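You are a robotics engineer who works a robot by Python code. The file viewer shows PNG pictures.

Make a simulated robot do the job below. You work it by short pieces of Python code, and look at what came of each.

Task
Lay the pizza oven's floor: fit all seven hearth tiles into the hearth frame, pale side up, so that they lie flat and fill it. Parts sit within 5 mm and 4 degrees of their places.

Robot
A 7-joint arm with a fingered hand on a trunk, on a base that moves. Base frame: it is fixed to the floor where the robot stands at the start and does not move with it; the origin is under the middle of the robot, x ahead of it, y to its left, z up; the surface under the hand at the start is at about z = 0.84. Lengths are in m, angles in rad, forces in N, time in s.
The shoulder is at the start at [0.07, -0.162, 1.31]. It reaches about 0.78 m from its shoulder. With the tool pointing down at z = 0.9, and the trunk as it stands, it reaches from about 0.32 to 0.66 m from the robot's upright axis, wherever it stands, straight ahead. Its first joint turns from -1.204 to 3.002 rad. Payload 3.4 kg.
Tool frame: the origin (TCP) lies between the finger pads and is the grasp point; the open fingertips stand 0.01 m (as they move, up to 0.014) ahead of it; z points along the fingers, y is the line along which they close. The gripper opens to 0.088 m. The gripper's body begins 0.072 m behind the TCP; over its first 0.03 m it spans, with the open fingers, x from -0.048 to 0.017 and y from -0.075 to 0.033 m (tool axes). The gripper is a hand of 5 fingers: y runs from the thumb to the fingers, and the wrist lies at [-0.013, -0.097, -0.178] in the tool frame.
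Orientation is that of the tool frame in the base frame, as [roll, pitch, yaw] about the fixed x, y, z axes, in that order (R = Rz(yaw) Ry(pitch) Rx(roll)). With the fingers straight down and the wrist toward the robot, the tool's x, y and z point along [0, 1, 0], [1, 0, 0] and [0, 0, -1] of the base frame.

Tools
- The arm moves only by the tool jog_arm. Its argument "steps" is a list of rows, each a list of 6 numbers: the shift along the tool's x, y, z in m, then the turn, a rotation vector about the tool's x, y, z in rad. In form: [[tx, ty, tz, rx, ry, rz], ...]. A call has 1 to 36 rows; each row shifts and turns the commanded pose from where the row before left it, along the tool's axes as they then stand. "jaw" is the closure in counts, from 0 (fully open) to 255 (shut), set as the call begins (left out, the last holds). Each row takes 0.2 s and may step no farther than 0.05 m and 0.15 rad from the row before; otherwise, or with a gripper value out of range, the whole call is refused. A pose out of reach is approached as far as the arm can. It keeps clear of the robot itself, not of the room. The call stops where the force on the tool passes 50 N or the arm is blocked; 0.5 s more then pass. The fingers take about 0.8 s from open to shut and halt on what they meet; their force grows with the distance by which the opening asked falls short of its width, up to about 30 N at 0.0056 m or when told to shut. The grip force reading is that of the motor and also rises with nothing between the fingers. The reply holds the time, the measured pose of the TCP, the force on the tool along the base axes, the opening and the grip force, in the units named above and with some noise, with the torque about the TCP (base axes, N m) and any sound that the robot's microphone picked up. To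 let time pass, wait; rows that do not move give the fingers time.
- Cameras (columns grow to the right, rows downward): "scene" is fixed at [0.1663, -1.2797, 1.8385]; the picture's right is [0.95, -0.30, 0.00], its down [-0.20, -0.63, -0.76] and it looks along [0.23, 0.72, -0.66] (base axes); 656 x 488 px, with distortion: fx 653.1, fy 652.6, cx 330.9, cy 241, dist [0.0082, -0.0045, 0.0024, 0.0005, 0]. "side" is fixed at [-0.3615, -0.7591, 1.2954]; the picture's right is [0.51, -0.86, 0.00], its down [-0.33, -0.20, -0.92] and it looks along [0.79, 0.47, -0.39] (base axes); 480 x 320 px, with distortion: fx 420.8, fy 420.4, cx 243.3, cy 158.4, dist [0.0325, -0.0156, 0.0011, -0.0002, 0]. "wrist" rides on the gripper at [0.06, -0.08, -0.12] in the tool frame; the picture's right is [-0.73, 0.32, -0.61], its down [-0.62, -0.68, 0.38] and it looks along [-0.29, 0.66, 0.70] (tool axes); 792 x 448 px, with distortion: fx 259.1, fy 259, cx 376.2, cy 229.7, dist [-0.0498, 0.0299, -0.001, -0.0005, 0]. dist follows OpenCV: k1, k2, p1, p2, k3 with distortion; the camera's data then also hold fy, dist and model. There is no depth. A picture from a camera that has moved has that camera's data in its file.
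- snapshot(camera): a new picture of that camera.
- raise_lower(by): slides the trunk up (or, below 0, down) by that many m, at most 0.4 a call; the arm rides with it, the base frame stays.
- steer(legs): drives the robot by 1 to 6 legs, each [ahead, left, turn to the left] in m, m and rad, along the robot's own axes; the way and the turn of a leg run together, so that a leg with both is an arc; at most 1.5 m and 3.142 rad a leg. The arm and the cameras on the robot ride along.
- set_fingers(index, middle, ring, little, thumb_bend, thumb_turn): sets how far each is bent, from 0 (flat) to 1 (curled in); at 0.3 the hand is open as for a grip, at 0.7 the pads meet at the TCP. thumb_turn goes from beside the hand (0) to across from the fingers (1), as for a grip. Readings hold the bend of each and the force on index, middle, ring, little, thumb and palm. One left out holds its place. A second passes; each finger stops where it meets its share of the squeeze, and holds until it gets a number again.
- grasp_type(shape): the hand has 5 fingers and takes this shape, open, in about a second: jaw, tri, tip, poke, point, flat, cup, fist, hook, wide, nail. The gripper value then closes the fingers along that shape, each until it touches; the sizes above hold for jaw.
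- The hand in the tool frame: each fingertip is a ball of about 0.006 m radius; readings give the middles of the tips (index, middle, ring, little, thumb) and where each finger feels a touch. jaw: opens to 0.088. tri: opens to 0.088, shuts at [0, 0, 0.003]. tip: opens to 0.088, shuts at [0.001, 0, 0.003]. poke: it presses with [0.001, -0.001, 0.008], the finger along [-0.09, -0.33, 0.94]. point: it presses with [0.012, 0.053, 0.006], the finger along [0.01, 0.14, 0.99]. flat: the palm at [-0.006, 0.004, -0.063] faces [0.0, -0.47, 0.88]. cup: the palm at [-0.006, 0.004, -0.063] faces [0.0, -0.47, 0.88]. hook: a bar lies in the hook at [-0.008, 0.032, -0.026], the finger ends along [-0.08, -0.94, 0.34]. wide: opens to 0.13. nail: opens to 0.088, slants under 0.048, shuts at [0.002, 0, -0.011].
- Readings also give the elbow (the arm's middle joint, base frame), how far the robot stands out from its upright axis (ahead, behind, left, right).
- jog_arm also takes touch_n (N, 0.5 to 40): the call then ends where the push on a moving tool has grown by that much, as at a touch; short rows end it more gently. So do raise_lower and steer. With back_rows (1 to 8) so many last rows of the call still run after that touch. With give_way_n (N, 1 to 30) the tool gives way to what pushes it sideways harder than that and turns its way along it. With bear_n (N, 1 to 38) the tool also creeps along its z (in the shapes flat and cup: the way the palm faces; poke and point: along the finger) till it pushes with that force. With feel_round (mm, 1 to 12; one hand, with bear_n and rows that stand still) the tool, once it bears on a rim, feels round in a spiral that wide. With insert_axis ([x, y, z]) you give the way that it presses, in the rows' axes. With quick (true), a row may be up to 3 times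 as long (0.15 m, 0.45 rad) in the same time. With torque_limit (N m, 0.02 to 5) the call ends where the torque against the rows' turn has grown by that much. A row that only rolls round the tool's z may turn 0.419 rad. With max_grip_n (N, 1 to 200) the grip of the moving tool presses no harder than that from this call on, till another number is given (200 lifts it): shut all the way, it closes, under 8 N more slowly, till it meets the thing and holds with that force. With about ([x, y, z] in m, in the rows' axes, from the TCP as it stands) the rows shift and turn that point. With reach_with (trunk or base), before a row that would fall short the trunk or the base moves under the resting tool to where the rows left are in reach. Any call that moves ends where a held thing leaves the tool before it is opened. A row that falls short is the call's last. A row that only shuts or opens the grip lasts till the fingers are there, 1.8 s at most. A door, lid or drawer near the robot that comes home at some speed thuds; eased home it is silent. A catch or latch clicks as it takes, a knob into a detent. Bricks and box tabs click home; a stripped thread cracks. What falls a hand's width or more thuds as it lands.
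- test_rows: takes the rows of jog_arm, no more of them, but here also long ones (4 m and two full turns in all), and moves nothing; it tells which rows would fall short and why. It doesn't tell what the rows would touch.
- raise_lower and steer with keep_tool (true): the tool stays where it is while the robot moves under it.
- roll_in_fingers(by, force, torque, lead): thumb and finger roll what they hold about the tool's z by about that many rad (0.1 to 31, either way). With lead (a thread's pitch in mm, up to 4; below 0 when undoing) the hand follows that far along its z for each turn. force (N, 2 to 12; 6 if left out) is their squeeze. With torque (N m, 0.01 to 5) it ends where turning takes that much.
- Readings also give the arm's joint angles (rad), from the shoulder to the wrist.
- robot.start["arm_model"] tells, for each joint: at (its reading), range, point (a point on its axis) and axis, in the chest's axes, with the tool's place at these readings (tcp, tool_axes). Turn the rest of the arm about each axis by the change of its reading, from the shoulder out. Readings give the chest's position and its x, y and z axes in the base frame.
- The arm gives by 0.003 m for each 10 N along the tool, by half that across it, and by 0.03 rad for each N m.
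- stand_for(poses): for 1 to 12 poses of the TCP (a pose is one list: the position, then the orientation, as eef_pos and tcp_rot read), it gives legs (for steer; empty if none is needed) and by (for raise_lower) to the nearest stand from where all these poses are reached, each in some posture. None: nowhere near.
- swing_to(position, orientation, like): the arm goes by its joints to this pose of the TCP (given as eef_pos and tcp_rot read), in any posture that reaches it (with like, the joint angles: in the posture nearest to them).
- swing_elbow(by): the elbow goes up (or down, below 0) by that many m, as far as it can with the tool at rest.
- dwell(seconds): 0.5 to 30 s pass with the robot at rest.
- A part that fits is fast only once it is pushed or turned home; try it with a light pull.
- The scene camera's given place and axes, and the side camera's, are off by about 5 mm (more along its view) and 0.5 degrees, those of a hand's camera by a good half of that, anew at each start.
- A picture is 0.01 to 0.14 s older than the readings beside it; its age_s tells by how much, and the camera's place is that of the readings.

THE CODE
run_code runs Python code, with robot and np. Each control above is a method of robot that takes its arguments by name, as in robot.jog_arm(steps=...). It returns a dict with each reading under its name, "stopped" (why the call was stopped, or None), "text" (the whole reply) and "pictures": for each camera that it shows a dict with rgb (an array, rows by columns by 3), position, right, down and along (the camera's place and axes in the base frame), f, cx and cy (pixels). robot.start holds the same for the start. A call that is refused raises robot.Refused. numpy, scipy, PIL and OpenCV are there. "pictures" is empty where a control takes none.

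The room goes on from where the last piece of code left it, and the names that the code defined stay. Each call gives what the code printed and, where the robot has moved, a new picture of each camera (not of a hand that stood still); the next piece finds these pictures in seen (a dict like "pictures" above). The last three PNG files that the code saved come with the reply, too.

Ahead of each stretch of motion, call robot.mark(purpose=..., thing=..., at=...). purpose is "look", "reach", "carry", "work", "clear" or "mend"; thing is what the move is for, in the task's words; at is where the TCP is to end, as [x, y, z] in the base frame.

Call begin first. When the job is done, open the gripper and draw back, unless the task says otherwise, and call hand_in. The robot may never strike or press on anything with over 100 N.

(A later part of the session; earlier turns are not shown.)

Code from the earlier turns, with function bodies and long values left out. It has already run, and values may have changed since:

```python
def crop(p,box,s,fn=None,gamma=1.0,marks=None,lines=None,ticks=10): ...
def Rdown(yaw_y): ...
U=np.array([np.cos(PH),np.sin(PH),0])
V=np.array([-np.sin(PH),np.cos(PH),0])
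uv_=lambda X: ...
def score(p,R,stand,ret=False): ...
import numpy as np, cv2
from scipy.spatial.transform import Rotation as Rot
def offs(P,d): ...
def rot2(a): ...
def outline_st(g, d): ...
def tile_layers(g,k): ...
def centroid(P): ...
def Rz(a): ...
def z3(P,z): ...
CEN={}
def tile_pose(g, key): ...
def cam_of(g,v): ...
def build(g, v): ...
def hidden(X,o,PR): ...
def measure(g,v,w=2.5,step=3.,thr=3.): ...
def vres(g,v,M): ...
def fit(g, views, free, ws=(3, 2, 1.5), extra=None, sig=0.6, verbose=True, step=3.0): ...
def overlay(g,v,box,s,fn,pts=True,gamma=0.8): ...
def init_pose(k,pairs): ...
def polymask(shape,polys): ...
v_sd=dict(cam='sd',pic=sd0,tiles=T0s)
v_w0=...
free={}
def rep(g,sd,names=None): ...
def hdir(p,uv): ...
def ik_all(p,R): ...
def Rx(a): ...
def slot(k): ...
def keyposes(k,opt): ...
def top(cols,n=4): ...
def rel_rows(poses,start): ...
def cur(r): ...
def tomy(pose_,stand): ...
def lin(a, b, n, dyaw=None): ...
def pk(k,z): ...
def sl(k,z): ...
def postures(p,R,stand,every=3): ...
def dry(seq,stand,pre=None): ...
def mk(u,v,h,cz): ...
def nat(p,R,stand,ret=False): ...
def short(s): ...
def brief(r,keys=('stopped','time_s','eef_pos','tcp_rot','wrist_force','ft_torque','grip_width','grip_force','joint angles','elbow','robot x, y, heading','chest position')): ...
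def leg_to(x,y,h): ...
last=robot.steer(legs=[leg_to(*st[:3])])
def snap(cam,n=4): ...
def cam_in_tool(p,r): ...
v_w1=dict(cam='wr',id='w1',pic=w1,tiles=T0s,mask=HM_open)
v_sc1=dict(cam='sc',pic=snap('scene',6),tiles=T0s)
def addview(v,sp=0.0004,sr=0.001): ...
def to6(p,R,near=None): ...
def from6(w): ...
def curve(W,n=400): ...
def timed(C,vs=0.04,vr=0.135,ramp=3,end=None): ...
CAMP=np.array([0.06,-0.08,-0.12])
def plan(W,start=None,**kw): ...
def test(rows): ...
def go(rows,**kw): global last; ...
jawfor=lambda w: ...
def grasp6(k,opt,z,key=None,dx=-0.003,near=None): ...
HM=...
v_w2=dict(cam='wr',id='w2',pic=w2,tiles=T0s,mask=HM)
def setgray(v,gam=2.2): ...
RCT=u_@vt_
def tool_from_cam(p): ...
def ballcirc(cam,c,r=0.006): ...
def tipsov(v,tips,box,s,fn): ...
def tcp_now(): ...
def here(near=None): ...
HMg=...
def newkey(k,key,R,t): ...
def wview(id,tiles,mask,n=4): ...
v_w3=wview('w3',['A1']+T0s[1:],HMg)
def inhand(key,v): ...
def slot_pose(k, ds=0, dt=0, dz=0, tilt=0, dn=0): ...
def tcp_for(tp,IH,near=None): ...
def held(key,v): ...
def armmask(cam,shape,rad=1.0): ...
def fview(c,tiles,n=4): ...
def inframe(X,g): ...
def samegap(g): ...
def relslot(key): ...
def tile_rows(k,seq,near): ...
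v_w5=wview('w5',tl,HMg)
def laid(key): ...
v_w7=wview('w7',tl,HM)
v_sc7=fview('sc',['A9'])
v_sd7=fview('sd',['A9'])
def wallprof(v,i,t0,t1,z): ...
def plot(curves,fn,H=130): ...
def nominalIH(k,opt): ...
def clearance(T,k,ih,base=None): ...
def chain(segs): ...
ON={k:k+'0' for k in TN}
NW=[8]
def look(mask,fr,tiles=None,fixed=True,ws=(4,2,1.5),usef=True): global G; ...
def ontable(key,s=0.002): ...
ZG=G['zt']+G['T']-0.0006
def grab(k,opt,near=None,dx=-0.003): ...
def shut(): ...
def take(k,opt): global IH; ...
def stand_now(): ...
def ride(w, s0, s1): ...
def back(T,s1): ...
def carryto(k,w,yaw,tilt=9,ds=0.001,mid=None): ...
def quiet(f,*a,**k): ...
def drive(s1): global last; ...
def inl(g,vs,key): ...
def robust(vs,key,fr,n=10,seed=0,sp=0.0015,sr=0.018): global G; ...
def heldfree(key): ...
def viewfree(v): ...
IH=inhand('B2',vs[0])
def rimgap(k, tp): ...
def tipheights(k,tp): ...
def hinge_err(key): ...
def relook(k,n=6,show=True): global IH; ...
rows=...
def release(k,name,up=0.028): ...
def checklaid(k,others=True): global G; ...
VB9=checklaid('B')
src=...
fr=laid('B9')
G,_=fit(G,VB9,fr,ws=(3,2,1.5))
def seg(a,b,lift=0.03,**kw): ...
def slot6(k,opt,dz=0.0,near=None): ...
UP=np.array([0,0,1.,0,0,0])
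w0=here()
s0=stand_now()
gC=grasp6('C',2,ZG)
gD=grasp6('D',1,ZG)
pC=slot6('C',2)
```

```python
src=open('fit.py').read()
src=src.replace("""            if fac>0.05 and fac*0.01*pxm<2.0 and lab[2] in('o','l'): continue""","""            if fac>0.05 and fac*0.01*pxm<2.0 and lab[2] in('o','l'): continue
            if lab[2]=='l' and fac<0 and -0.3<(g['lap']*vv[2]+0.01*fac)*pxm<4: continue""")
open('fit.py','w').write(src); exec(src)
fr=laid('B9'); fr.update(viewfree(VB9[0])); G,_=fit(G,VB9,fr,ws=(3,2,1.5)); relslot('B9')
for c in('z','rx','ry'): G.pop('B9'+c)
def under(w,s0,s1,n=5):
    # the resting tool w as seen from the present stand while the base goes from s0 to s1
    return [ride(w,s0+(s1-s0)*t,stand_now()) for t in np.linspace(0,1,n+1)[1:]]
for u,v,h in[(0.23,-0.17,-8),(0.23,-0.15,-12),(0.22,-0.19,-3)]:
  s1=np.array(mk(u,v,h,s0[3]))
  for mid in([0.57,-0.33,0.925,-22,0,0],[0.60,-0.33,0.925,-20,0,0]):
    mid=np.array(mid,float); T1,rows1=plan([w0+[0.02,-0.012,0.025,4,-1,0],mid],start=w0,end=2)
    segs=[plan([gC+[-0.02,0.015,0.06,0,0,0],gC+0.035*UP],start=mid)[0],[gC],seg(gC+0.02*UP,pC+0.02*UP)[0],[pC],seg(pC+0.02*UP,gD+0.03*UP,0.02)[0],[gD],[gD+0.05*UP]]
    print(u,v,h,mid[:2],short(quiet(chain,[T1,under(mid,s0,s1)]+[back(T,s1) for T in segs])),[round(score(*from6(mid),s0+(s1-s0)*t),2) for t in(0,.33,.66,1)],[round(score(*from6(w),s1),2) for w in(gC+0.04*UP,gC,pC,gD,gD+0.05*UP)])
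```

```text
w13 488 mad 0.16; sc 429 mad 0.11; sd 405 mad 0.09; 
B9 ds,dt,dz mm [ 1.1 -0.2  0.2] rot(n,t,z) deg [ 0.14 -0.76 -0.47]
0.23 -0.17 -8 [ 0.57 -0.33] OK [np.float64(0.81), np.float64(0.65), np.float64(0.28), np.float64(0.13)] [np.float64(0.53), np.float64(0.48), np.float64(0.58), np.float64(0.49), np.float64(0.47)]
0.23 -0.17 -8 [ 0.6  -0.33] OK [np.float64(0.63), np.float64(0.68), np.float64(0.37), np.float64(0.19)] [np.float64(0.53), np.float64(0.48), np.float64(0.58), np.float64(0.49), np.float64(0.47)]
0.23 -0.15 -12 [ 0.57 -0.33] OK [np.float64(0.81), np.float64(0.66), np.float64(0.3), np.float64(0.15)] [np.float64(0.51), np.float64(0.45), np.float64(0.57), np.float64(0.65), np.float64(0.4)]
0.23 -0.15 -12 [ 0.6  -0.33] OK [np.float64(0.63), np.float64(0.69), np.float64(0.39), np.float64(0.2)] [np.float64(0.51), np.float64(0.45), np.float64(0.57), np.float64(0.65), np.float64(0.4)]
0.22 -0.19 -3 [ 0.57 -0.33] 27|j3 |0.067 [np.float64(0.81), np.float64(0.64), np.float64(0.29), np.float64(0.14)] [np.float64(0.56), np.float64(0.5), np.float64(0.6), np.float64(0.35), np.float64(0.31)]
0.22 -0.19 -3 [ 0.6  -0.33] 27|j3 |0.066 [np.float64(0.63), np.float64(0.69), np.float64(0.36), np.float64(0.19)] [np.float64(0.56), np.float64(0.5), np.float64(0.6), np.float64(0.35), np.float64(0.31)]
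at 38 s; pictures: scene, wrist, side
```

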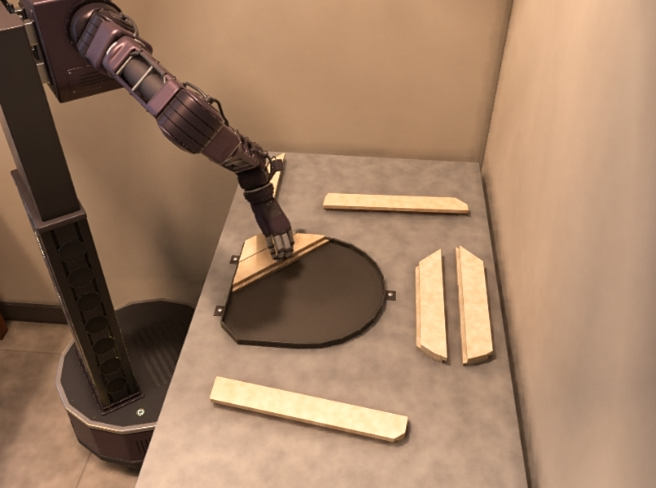

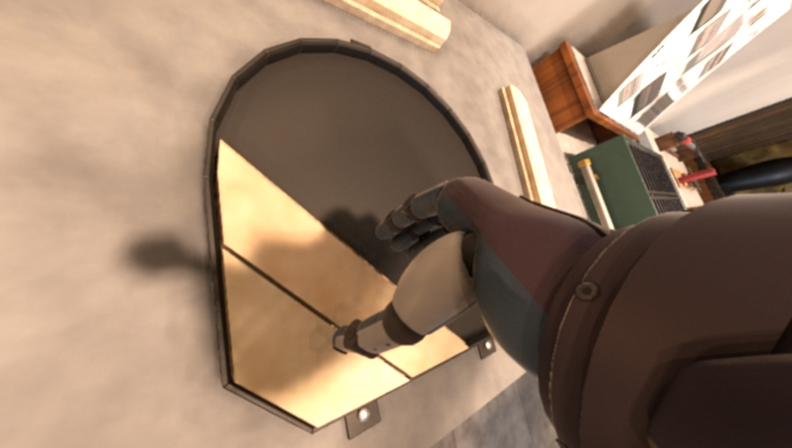

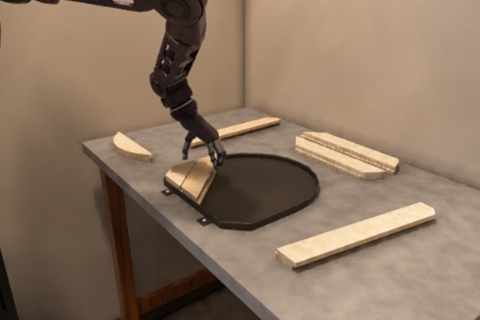

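```python
s1=np.array(mk(0.23,-0.15,-12,s0[3])); mid=np.array([0.60,-0.345,0.925,-21,0,0])
T1,rows1=plan([w0+[0.02,-0.012,0.025,4,-1,0],mid],start=w0,end=2); t=test(rows1); print(t)
robot.mark(purpose='reach',thing='third hearth tile',at=[float(x) for x in gC[:3]])
if t.startswith('every'):
    go(rows1)
    last=robot.steer(legs=[leg_to(*s1[:3])],keep_tool=True); brief(last); print(here())
    T,rows=plan([gC+[-0.03,0.02,0.06,0,0,0],gC+0.035*UP]); t=test(rows); print(t)
    if t.startswith('every') and not last['stopped']:
        go(rows); print(here()-gC)
        old=[G['C0'+c] for c in 'xyn']; vs,s_=look(HM,ontable('C0')); print(np.array([G['C0'+c] for c in 'xyn'])-old); VC=vs
        overlay(G,vs[0],(0,0,560,448),2.5,'a.png')
```

```text
every row is in reach
stopped None | time_s 40.7 | eef_pos [0.6019, -0.344, 0.9276] | tcp_rot [3.138, 0.001, 1.209] | wrist_force [-0.5, 0.2, -0.2] | ft_torque [0.01, 0.02, -0.01] | grip_width 0.0667 | grip_force 0.0 | joint angles [1.0, 1.278, -1.662, 0.915, 1.525, -0.347, 0.461] | elbow [0.2929, -0.2511, 1.2485] | robot x, y, heading [0.0201, 0.138, 0.264] | chest position [0.0178, 0.1359, 1.3113]
stopped None | time_s 49.1 | eef_pos [0.5993, -0.3411, 0.9278] | tcp_rot [3.14, -0.003, 1.202] | wrist_force [1.4, -0.8, 0.1] | ft_torque [0.01, 0.02, 0.05] | grip_width 0.0667 | grip_force 0.0 | joint angles [1.203, 0.415, -1.873, 1.855, 0.449, -1.412, 1.883] | elbow [0.4264, -0.5518, 1.1989] | robot x, y, heading [0.1498, -0.2243, -0.211] | chest position [0.1494, -0.2255, 1.3121]
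[  0.5992843   -0.34177628   0.92843546 -21.23972748  -0.01180995   0.17339893]
every row is in reach
stopped None | time_s 51.9 | eef_pos [0.7481, -0.4543, 0.8959] | tcp_rot [3.138, -0.001, 1.159] | wrist_force [-0.3, 0.5, -0.6] | ft_torque [-0.01, -0.01, -0.01] | grip_width 0.0667 | grip_force 0.0 | joint angles [1.225, 0.305, -1.852, 1.002, 0.733, -0.82, 1.419] | elbow [0.4424, -0.5212, 1.2014] | robot x, y, heading [0.1498, -0.2242, -0.211] | chest position [0.1494, -0.2254, 1.3114]
[ 0.00135398 -0.00058882  0.03487087  0.09268767 -0.11543587 -0.02104213]
w14 343 mad 0.16; sc 288 mad 0.14; sd 386 mad 0.08; 
view offs [-0.3, 0.8, 1.8, -0.2, 0.4, -0.4]
[0.00042102 0.0006528  0.00143023]
at 52 s; pictures: scene, wrist, side, a.png
```

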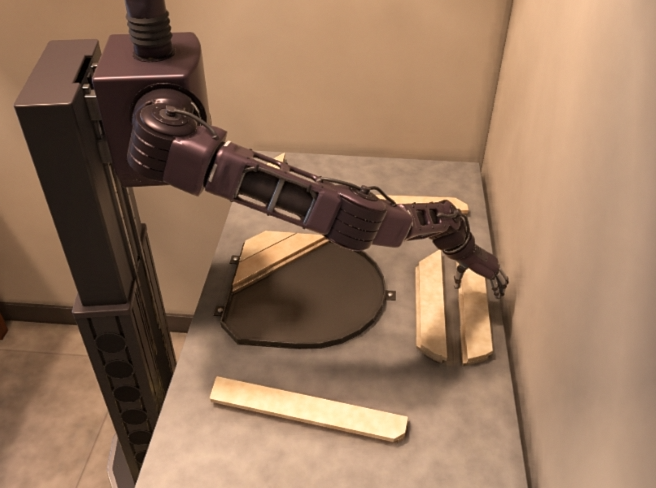

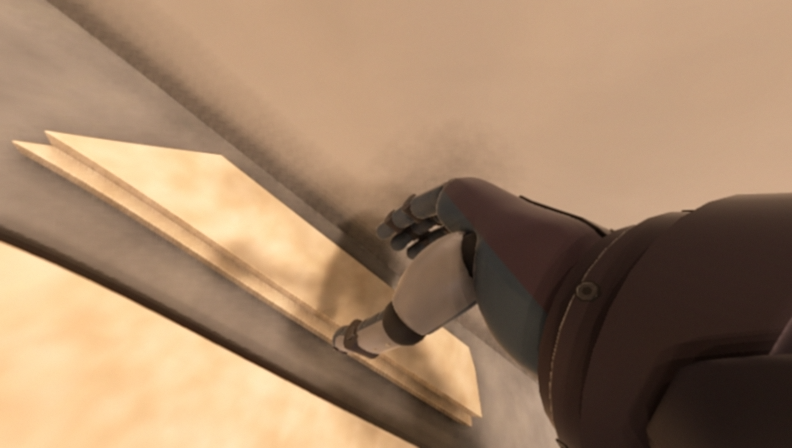

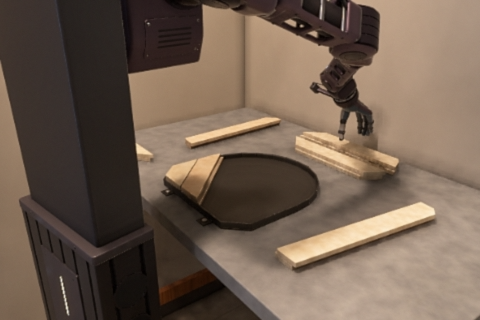

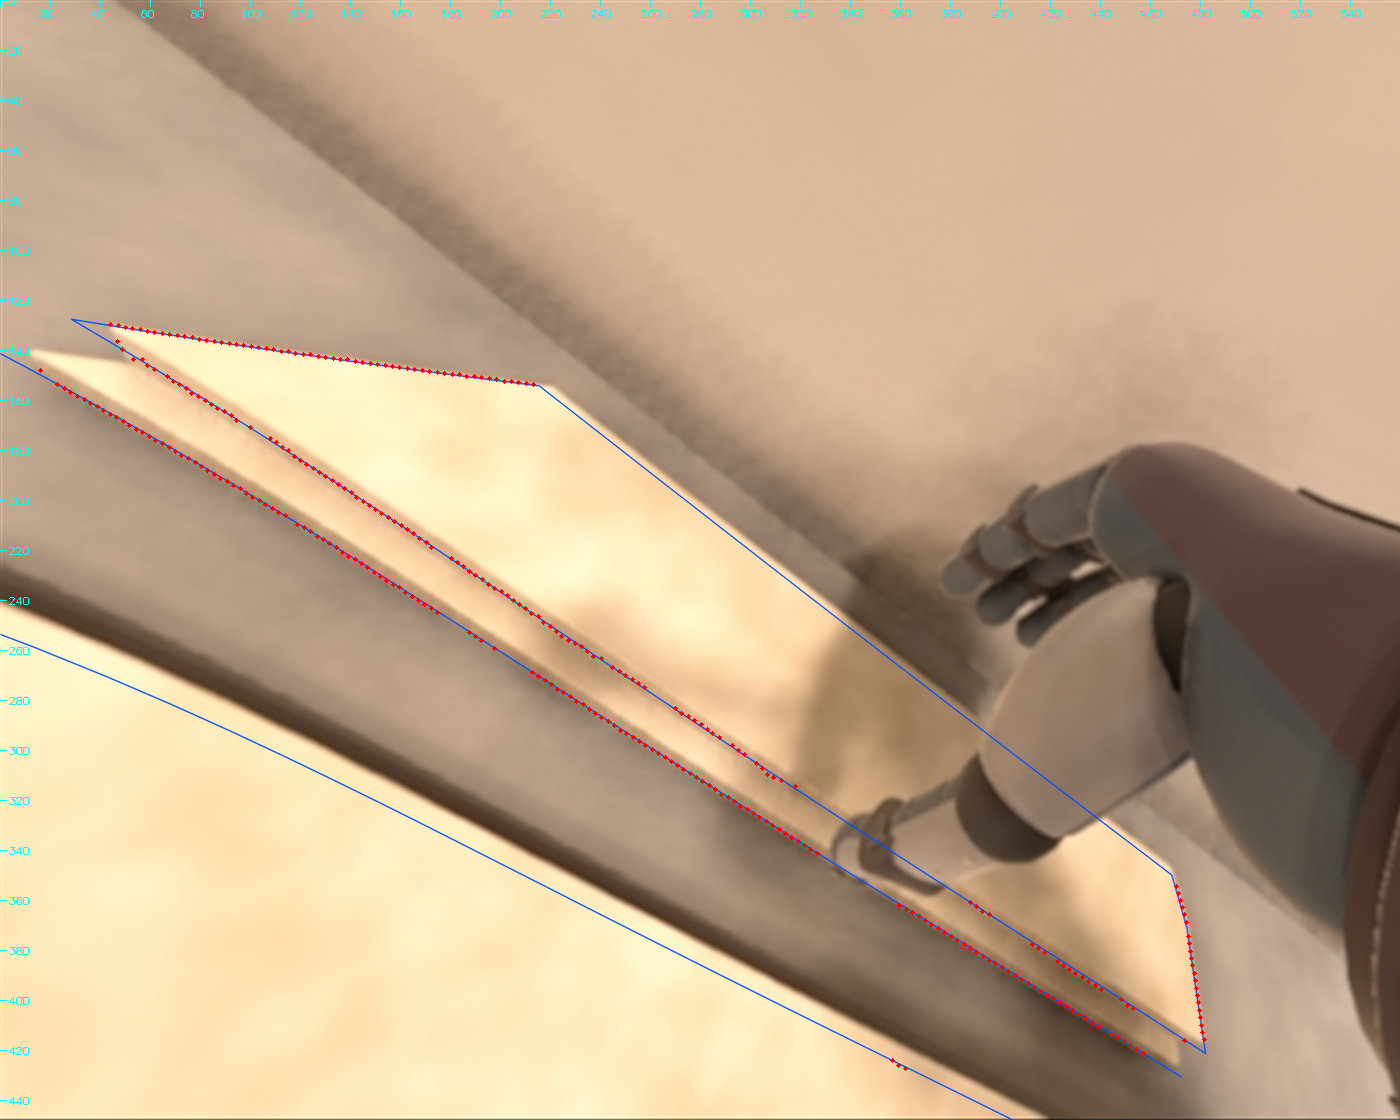

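```python
def viewscore(g,v):
    M=measure(g,v,1.5); r=vres(g,v,M); return sum(np.exp(-0.5*(x/0.5)**2)*min(1,m[4]/15) for x,m in zip(r,M))
def robustview(v,n=10,sp=0.002,seed=1,prior=0.002):
    global G
    rng=np.random.default_rng(seed); fr={'%s_%d'%(v['id'],i):(0,prior if i<3 else 0.002) for i in range(6)}; res=[]
    for j in range(n):
        g=dict(G)
        for i in range(6): g['%s_%d'%(v['id'],i)]=rng.normal()*sp if (i<3 and j) else 0.
        g,_=fit(g,[v],fr,ws=(5,2.5,1.5),verbose=False,step=5.); res.append((viewscore(g,v),g))
    res.sort(key=lambda x:-x[0]); G=res[0][1]; print('scores',[round(r[0]) for r in res],'view',[round(G[k]*1000,1) for k in fr])
for c,o in zip('xyn',old): G['C0'+c]=o
robustview(VC[0])
overlay(G,VC[0],(0,100,560,448),2.5,'a.png')
```

```text
scores [550, 550, 550, 550, 550, 550, 550, 550, 230, 230] view [0.6, 2.5, -1.7, 0.2, -3.1, 2.3]
at 52 s; pictures: a.png
```

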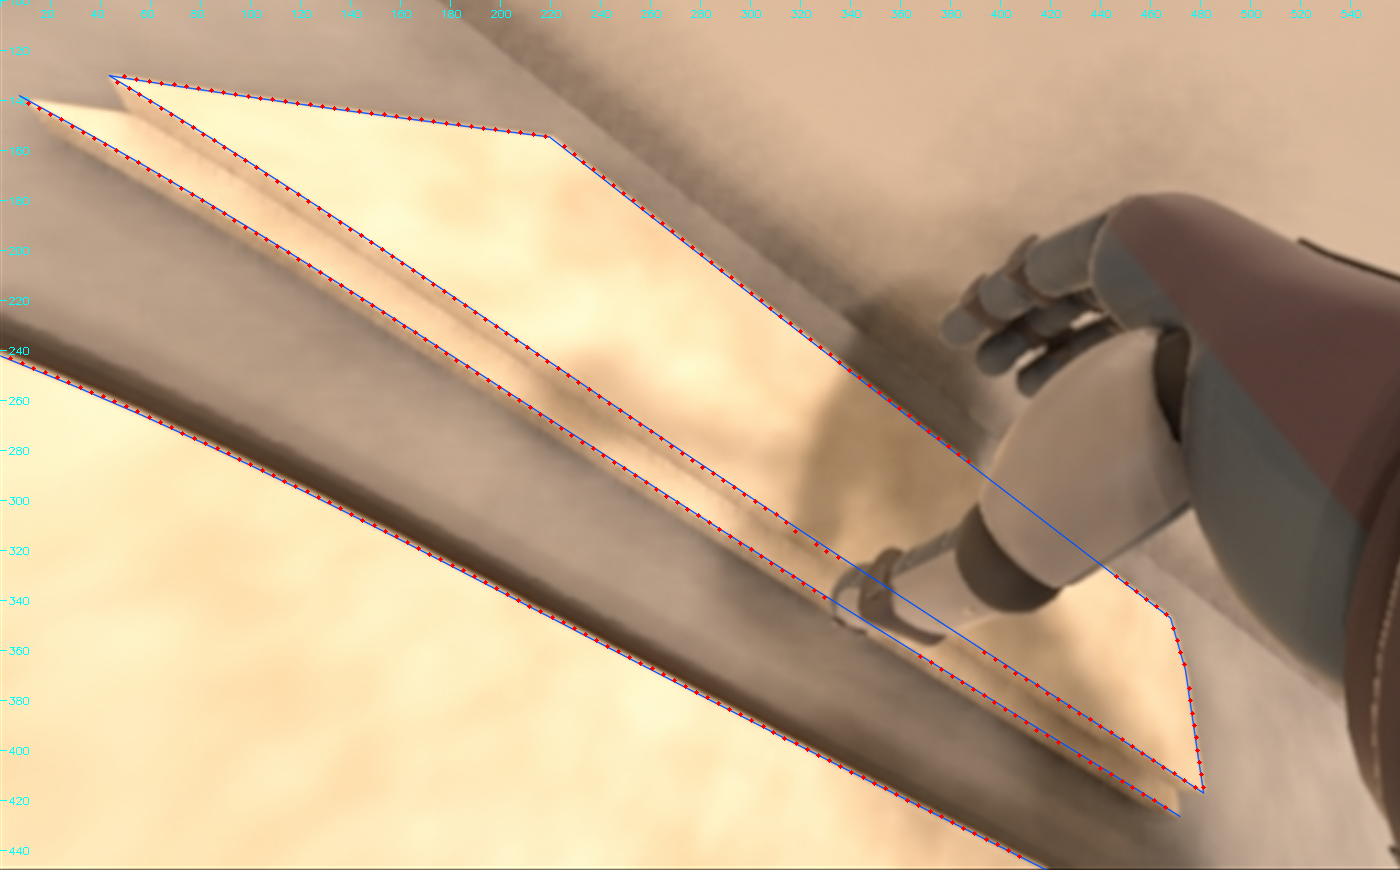

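```python
def toolv(v):
    c=cam_of(G,v); Rm=np.stack([c['right'],c['down'],c['along']],1); d=np.array([G['wr%d'%i] for i in range(6)])
    Rct=RCT@Rot.from_rotvec(d[3:]).as_matrix(); pc=CAMP+RCT@d[:3]; R=Rm@Rct.T
    return c['position']-R@pc,R
def inhand(key,v):
    P,R=toolv(v); Rt,tt=tile_pose(G,key); return R.T@Rt,R.T@(tt-P)
for n in list(free):
    if n[0]=='w' and n[1].isdigit(): free[n]=(0,0.0009 if int(n[-1])<3 else 0.0012)
addview(VC[0],0.0009,0.0012)
keep={k:G[k] for k in G if k.startswith('B2')}
for k in list(free):
    if k.startswith('B2') or k.startswith('w11'): free.pop(k)
addview(VB9[0],0.0009,0.0012); free.update({'B9x':(G['B9x'],.005),'B9y':(G['B9y'],.005),'B9n':(G['B9n'],.03)})
views=[v_sc1,v_sd,v_w0,v_w1,v_w2,v_w3,v_w5,v_w7,v_sc7,v_sd7]+VB9+VC
for k in list(free):
    if k.startswith('A2') or k.startswith('w4_'): free.pop(k)
G,sdv=fit(G,views,free,ws=(1.5,1.5),extra=samegap); rep(G,sdv,'fx fy fa R L c tw ao hr hf zt T hl Rt Lt lap cut bA aB bB aC bC aD bD aE bE aF bF aG wr0 wr1 wr2 wr3 wr4 wr5'.split()); relslot('A9'); relslot('B9'); print([round(G['w14_%d'%i]*1000,1) for i in range(6)])
ZG=G['zt']+G['T']-0.0006
def grab(k,opt,v,dx=-0.003):
    wv=to6(*toolv(v)); w=here(); g6=grasp6(k,opt,ZG,near=w[3],dx=dx); g6[:3]+=Rdown(g6[3])[:,1]*0.0015
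    up_=g6.copy(); up_[2]=(w[2]+g6[2])/2+0.004; print('to go',(g6-wv).round(4))
    T,rows=plan([up_,g6],start=wv,vs=0.016,ramp=1,end=2)
    go(rows); id='w%d'%NW[0]; NW[0]+=1
    v2=wview(id,list(ON.values()),HMg|HM,n=2); v2['close']=True; v2['use']=v_w5['use']; robustview(v2,n=6)
    e=to6(*toolv(v2),w[3])-g6; print('error mm (tool axes)',(Rdown(g6[3]).T@e[:3]*1000).round(1),e[3:].round(2),last['finger forces'])
    return e
e=grab('C',2,VC[0])
if abs(e[2])<0.0016 and np.hypot(e[0],e[1])<0.004 and not last['stopped']: shut()
```

```text
sc 513 mad 0.09; sd 495 mad 0.08; w0 578 mad 0.08; w1 393 mad 0.10; w2 552 mad 0.15; w3 439 mad 0.20; w5 392 mad 0.16; w7 442 mad 0.15; sc 147 mad 0.08; sd 94 mad 0.06; w13 488 mad 0.15; sc 429 mad 0.10; sd 403 mad 0.08; w14 627 mad 0.10; sc 288 mad 0.13; sd 386 mad 0.08; 
fx 0.4296(0.0005); fy -0.3076(0.0004); fa -0.3960(0.0014); R 0.1614(0.0002); L 0.1610(0.0004); c 0.0412(0.0002); tw 0.0046(0.0003); ao 0.0013(0.0003); hr 0.0164(0.0004); hf 0.0040(0.0002); zt 0.8405(0.0016); T 0.0215(0.0003); hl 0.0117(0.0003); Rt 0.1593(0.0003); Lt 0.1590(0.0004); lap 0.0074(0.0000); cut -0.7860(0.0010); bA -0.1463(0.0003); aB -0.1444(0.0003); bB -0.0959(0.0004); aC -0.0943(0.0004); bC -0.0454(0.0004); aD -0.0438(0.0006); bD 0.0051(0.0007); aE 0.0058(0.0007); bE 0.0547(0.0007); aF 0.0562(0.0004); bF 0.1048(0.0005); aG 0.1065(0.0002); wr0 -0.0016(0.0010); wr1 -0.0002(0.0006); wr2 -0.0056(0.0012); wr3 -0.0017(0.0010); wr4 -0.0018(0.0009); wr5 0.0053(0.0010)
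A9 ds,dt,dz mm [-0.4  0.1  0. ] rot(n,t,z) deg [ 0.    0.   -0.57]
B9 ds,dt,dz mm [ 1.2 -0.3  0. ] rot(n,t,z) deg [ 0.    0.   -0.38]
[-0.5, 0.8, -0.7, -0.4, -0.6, 0.3]
to go [ 0.0026 -0.0011 -0.0353  0.0207  0.083  -0.008 ]
stopped None | time_s 53.2 | eef_pos [0.7514, -0.4556, 0.8597] | tcp_rot [-3.141, -0.002, 1.161] | wrist_force [0.6, 0.6, -0.2] | ft_torque [0.02, 0.04, -0.01] | grip_width 0.0667 | grip_force 0.1 | joint angles [1.141, 0.225, -1.841, 0.801, 0.737, -0.716, 1.363] | elbow [0.4417, -0.4967, 1.1746] | robot x, y, heading [0.1498, -0.2242, -0.211] | chest position [0.1494, -0.2253, 1.3114]
scores [613, 613, 613, 613, 613, 613] view [0.9, 0.3, -1.8, 1.2, -0.5, -0.6]
error mm (tool axes) [-0.3 -0.3  0.6] [0.02 0.03 0.13] [0.0, 0.0, 0.0, 0.1, 0.0, 0.1]
stopped None | time_s 55.0 | eef_pos [0.7511, -0.4553, 0.8597] | tcp_rot [-3.138, -0.002, 1.161] | wrist_force [-0.6, 0.8, 1.7] | ft_torque [0.05, 0.06, 0.09] | grip_width 0.0361 | grip_force 29.5 | joint angles [1.141, 0.225, -1.84, 0.799, 0.744, -0.714, 1.356] | elbow [0.4417, -0.4967, 1.1746] | robot x, y, heading [0.1498, -0.2242, -0.211] | chest position [0.149, -0.2253, 1.3114]
[15.2, 9.0, 4.3, 0.0, 32.1, 0.0] [[0.0056, 0.0267, 0.0032], [-0.0093, 0.0269, 0.0029], [-0.0231, 0.0277, -0.0001], [-0.0358, 0.0219, -0.0099], [0.0006, -0.0292, 0.0028]] [[0.0059, 0.024, 0.0032], [-0.0087, 0.0237, 0.0025], [-0.0229, 0.0238, 0.0002], None, [0.0014, -0.0262, 0.0024]]
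at 55 s; pictures: scene, wrist, side
```

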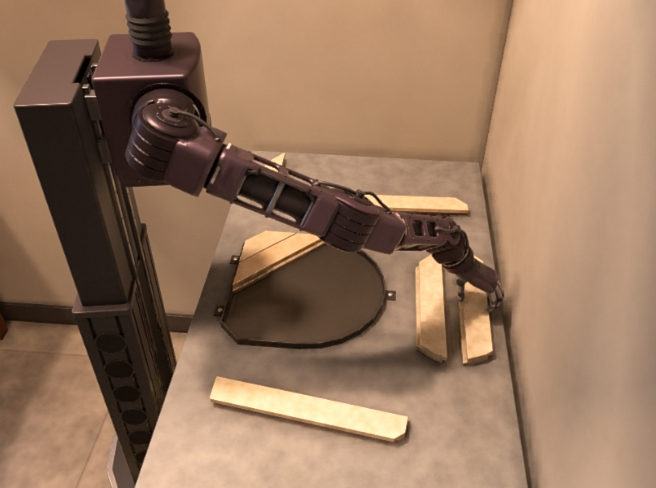

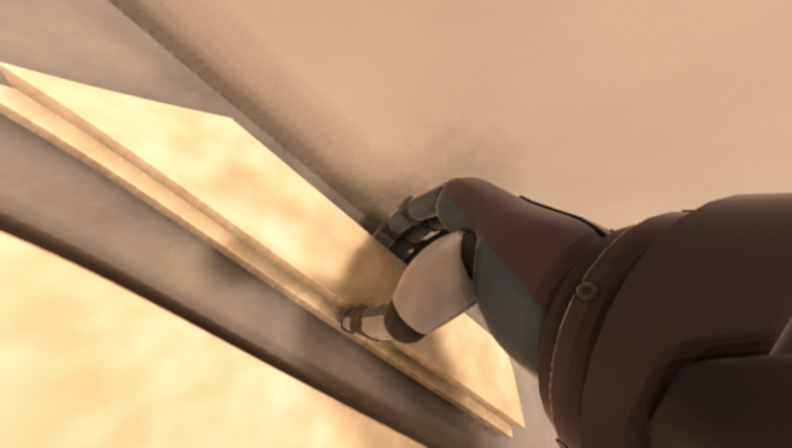

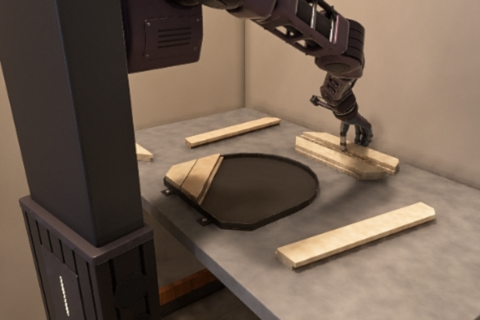

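```python
def take(k,opt):
    global IH,G
    key=k+'1'; newkey(k,key,*tile_pose(G,k+'0')); ON[k]=key; id='w%d'%NW[0]; NW[0]+=1
    v=wview(id,list(ON.values()),HMg); v['close']=True; v['use']=v_w5['use']; robustview(v,n=6)
    fr={key+'x':(G[key+'x'],.002),key+'y':(G[key+'y'],.002),key+'n':(G[key+'n'],.03)}; fr.update({'%s_%d'%(id,i):(0,0.001 if i<3 else 0.0012) for i in range(6)})
    G,_=fit(G,[v],fr,ws=(4,2,1.5)); IH=inhand(key,v); print('in hand',IH[1].round(4),np.degrees(Rot.from_matrix(nominalIH(k,opt)[0].T@IH[0]).as_rotvec()).round(2)); return v
v=take('C',2); overlay(G,v,(0,40,560,448),2.5,'a.png')
w0=here(); tg=tcp_for(slot_pose('C',ds=0.0,dz=0.018,tilt=9.5),IH,112); fin=tcp_for(slot_pose('C',tilt=9.5),IH,112); print(w0,tg)
mU=lambda a,b,z,yaw=0,t=0: np.r_[(a*U+b*V)[:2],z,yaw,t,0]
W=[w0+0.035*UP,w0+mU(-0.04,0,0.058,3),np.r_[0.60,-0.36,0.925,30,-3,0],np.r_[tg[:2]+[0.03,-0.015],0.925,104,tg[4:]],tg]
T,rows=plan(W,start=w0,vr=0.125,ramp=4); print(len(rows),chain([T,[fin],[fin+[0,0,0,8,0,0]]])); print(np.c_[T,clearance(T,'C',IH)].round(3))
```

```text
scores [603, 603, 603, 603, 603, 603] view [-0.3, 0.1, 0.0, 0.3, -0.1, 1.0]
w16 693 mad 0.15; 
in hand [-0.0032 -0.0048  0.0199] [ 0.07  0.23 -0.1 ]
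[  0.75047111  -0.45564745   0.86088498 -23.3187209    0.24822246   0.16238532] [  0.39315028  -0.2499351    0.88747232 112.3842108   -9.26589662   0.05013668]
segment ends at rows [24, 25, 26]
24 every row is in reach
[[  0.75   -0.455   0.869 -23.281   0.248   0.162   0.041   0.41    0.849   0.638]
 [  0.746  -0.454   0.886 -22.781   0.235   0.162   0.047   0.411   0.866   0.635]
 [  0.73   -0.446   0.904 -19.856   0.106   0.155   0.059   0.411   0.884   0.626]
 [  0.707  -0.433   0.913 -13.706  -0.233   0.138   0.07    0.413   0.893   0.611]
 [  0.687  -0.42    0.917  -6.78   -0.654   0.118   0.078   0.418   0.897   0.568]
 [  0.669  -0.409   0.92    0.143  -1.102   0.099   0.084   0.425   0.899   0.528]
 [  0.652  -0.398   0.921   7.066  -1.572   0.083   0.09    0.434   0.9     0.49 ]
 [  0.636  -0.387   0.922  13.987  -2.06    0.069   0.097   0.445   0.901   0.454]
 [  0.62   -0.377   0.923  20.907  -2.562   0.058   0.105   0.459   0.901   0.42 ]
 [  0.603  -0.367   0.923  27.826  -3.079   0.05    0.114   0.467   0.902   0.387]
 [  0.587  -0.357   0.924  34.744  -3.607   0.043   0.123   0.474   0.902   0.357]
 [  0.571  -0.347   0.924  41.661  -4.147   0.039   0.134   0.483   0.902   0.328]
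 [  0.555  -0.338   0.924  48.578  -4.695   0.036   0.144   0.492   0.902   0.302]
 [  0.538  -0.329   0.924  55.494  -5.247   0.035   0.154   0.503   0.901   0.278]
 [  0.522  -0.319   0.924  62.411  -5.8     0.035   0.167   0.515   0.901   0.257]
 [  0.505  -0.31    0.923  69.327  -6.352   0.036   0.181   0.518   0.9     0.238]
 [  0.489  -0.301   0.922  76.244  -6.897   0.037   0.198   0.5     0.898   0.221]
 [  0.472  -0.292   0.92   83.161  -7.434   0.039   0.219   0.482   0.896   0.207]
 [  0.454  -0.282   0.917  90.08   -7.956   0.042   0.241   0.465   0.893   0.195]
 [  0.437  -0.273   0.913  97.     -8.453   0.045   0.267   0.45    0.888   0.185]
 [  0.42   -0.264   0.907 103.154  -8.858   0.047   0.292   0.437   0.882   0.177]
 [  0.408  -0.257   0.9   107.773  -9.117   0.049   0.313   0.427   0.875   0.172]
 [  0.398  -0.253   0.893 110.854  -9.241   0.05    0.328   0.421   0.868   0.168]
 [  0.393  -0.25    0.887 112.384  -9.266   0.05    0.337   0.418   0.862   0.165]]
at 55 s; pictures: scene, wrist, side, a.png
```

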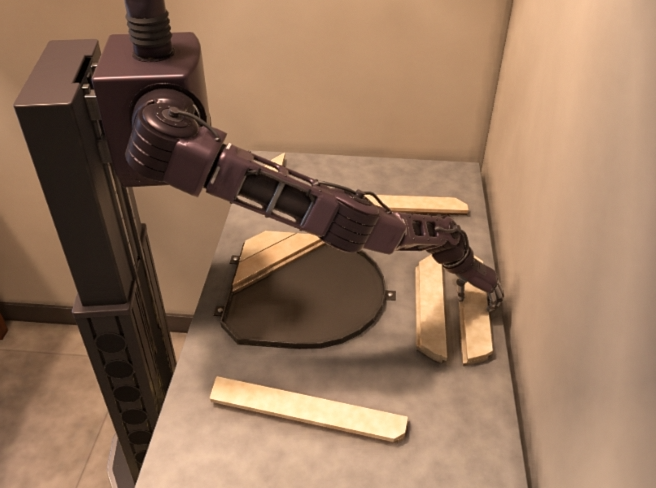

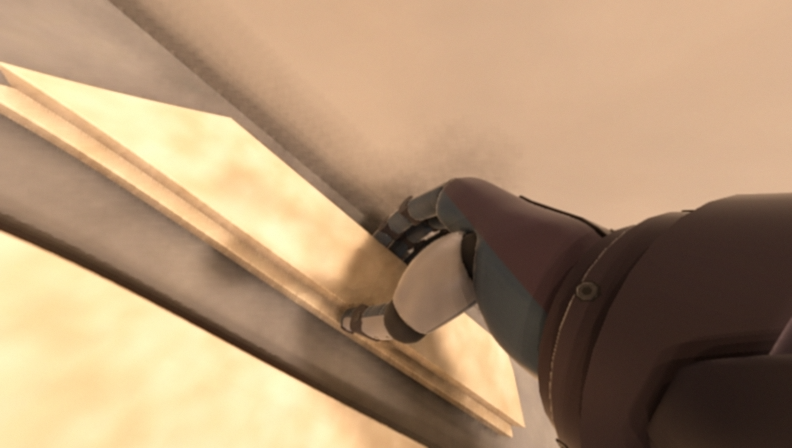

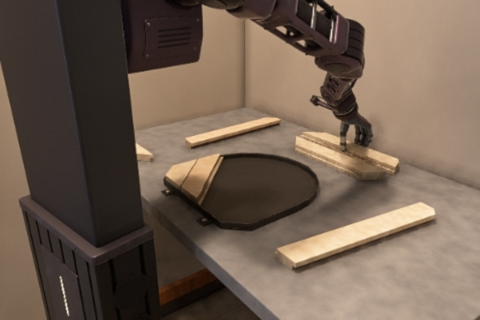

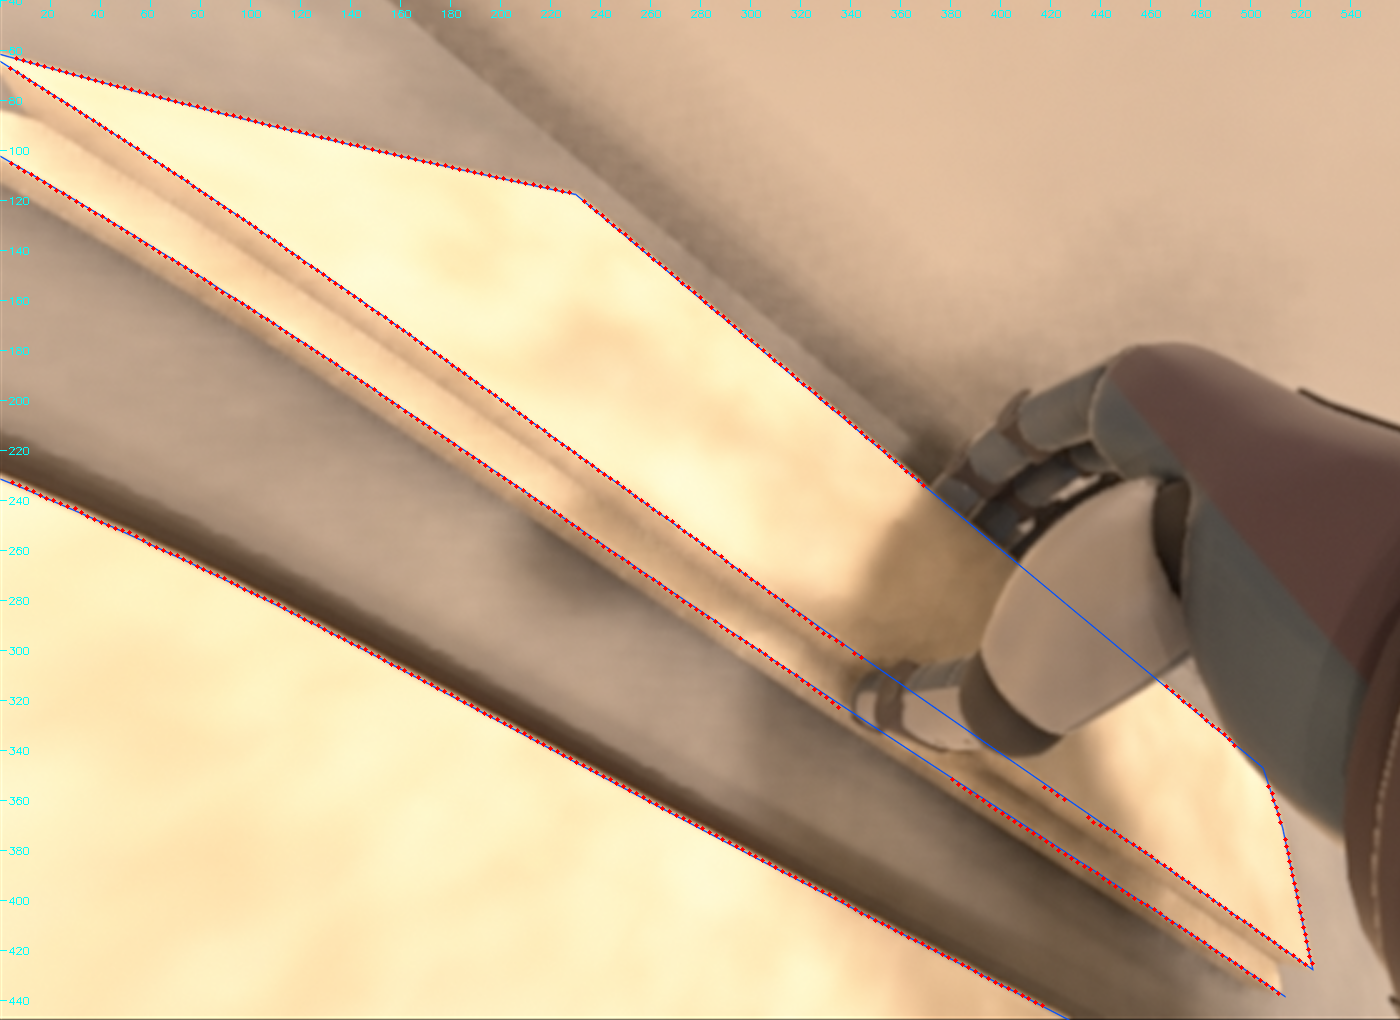

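```python
def tile_rows(k,seq,near,v):
    T=[tcp_for(slot_pose(k,**s),IH,near) for s in seq]; return T,rel_rows([from6(w) for w in T],toolv(v))
tg=tcp_for(slot_pose('C',ds=0.0,dz=0.022,tilt=10.5),IH,112); W[-1]=tg; W[-2][2]=0.928; W[-2][4:]=tg[4:]
T,rows=plan(W,start=w0,vr=0.125,ramp=4); t=test(rows); print(t)
robot.mark(purpose='carry',thing='third hearth tile',at=[float(x) for x in fin[:3]])
if t.startswith('every'):
    go(rows); print(last['finger forces'],last['touch']); vs=relook('C',n=10)
    overlay(G,vs[1],(200,190,400,350),6,'b.png'); overlay(G,vs[2],(140,120,330,240),7,'c.png')
```

```text
every row is in reach
stopped None | time_s 60.2 | eef_pos [0.3944, -0.2489, 0.891] | tcp_rot [2.964, -0.003, -2.751] | wrist_force [0.0, 1.3, -7.1] | ft_torque [0.01, 0.0, -0.05] | grip_width 0.0342 | grip_force 29.6 | joint angles [1.482, 0.232, -2.569, 1.906, 0.215, 0.173, 0.637] | elbow [0.4649, -0.5103, 1.2588] | robot x, y, heading [0.1498, -0.2242, -0.211] | chest position [0.1494, -0.2249, 1.3115]
[15.2, 9.0, 4.5, 0.0, 29.5, 0.0] [[0.006, 0.0236, 0.0026], [-0.009, 0.0241, 0.0024], [-0.0231, 0.024, -0.0002], None, [0.0012, -0.025, 0.0034]]
scores [499, 499, 499, 499, 499, 499, 240, 239, 239, 205]
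w17 615 mad 0.26; sc 306 mad 0.10; sd 285 mad 0.08; 
in hand [-0.003  -0.0045  0.0211] change mm [0.2 0.4 1.2] [-0.31  0.49 -0.9 ] view [0.2, -0.4, -0.0, 0.5, 0.7, -0.0]
C2 hinge ds,dt,dz mm [-2.2  0.1 18.3] yaw -0.98 roll -0.59 tilt 10.84 rim None tips [18.9 19.2 22.  30.9  9.5]
at 60 s; pictures: scene, wrist, side, a.png, b.png, c.png
```

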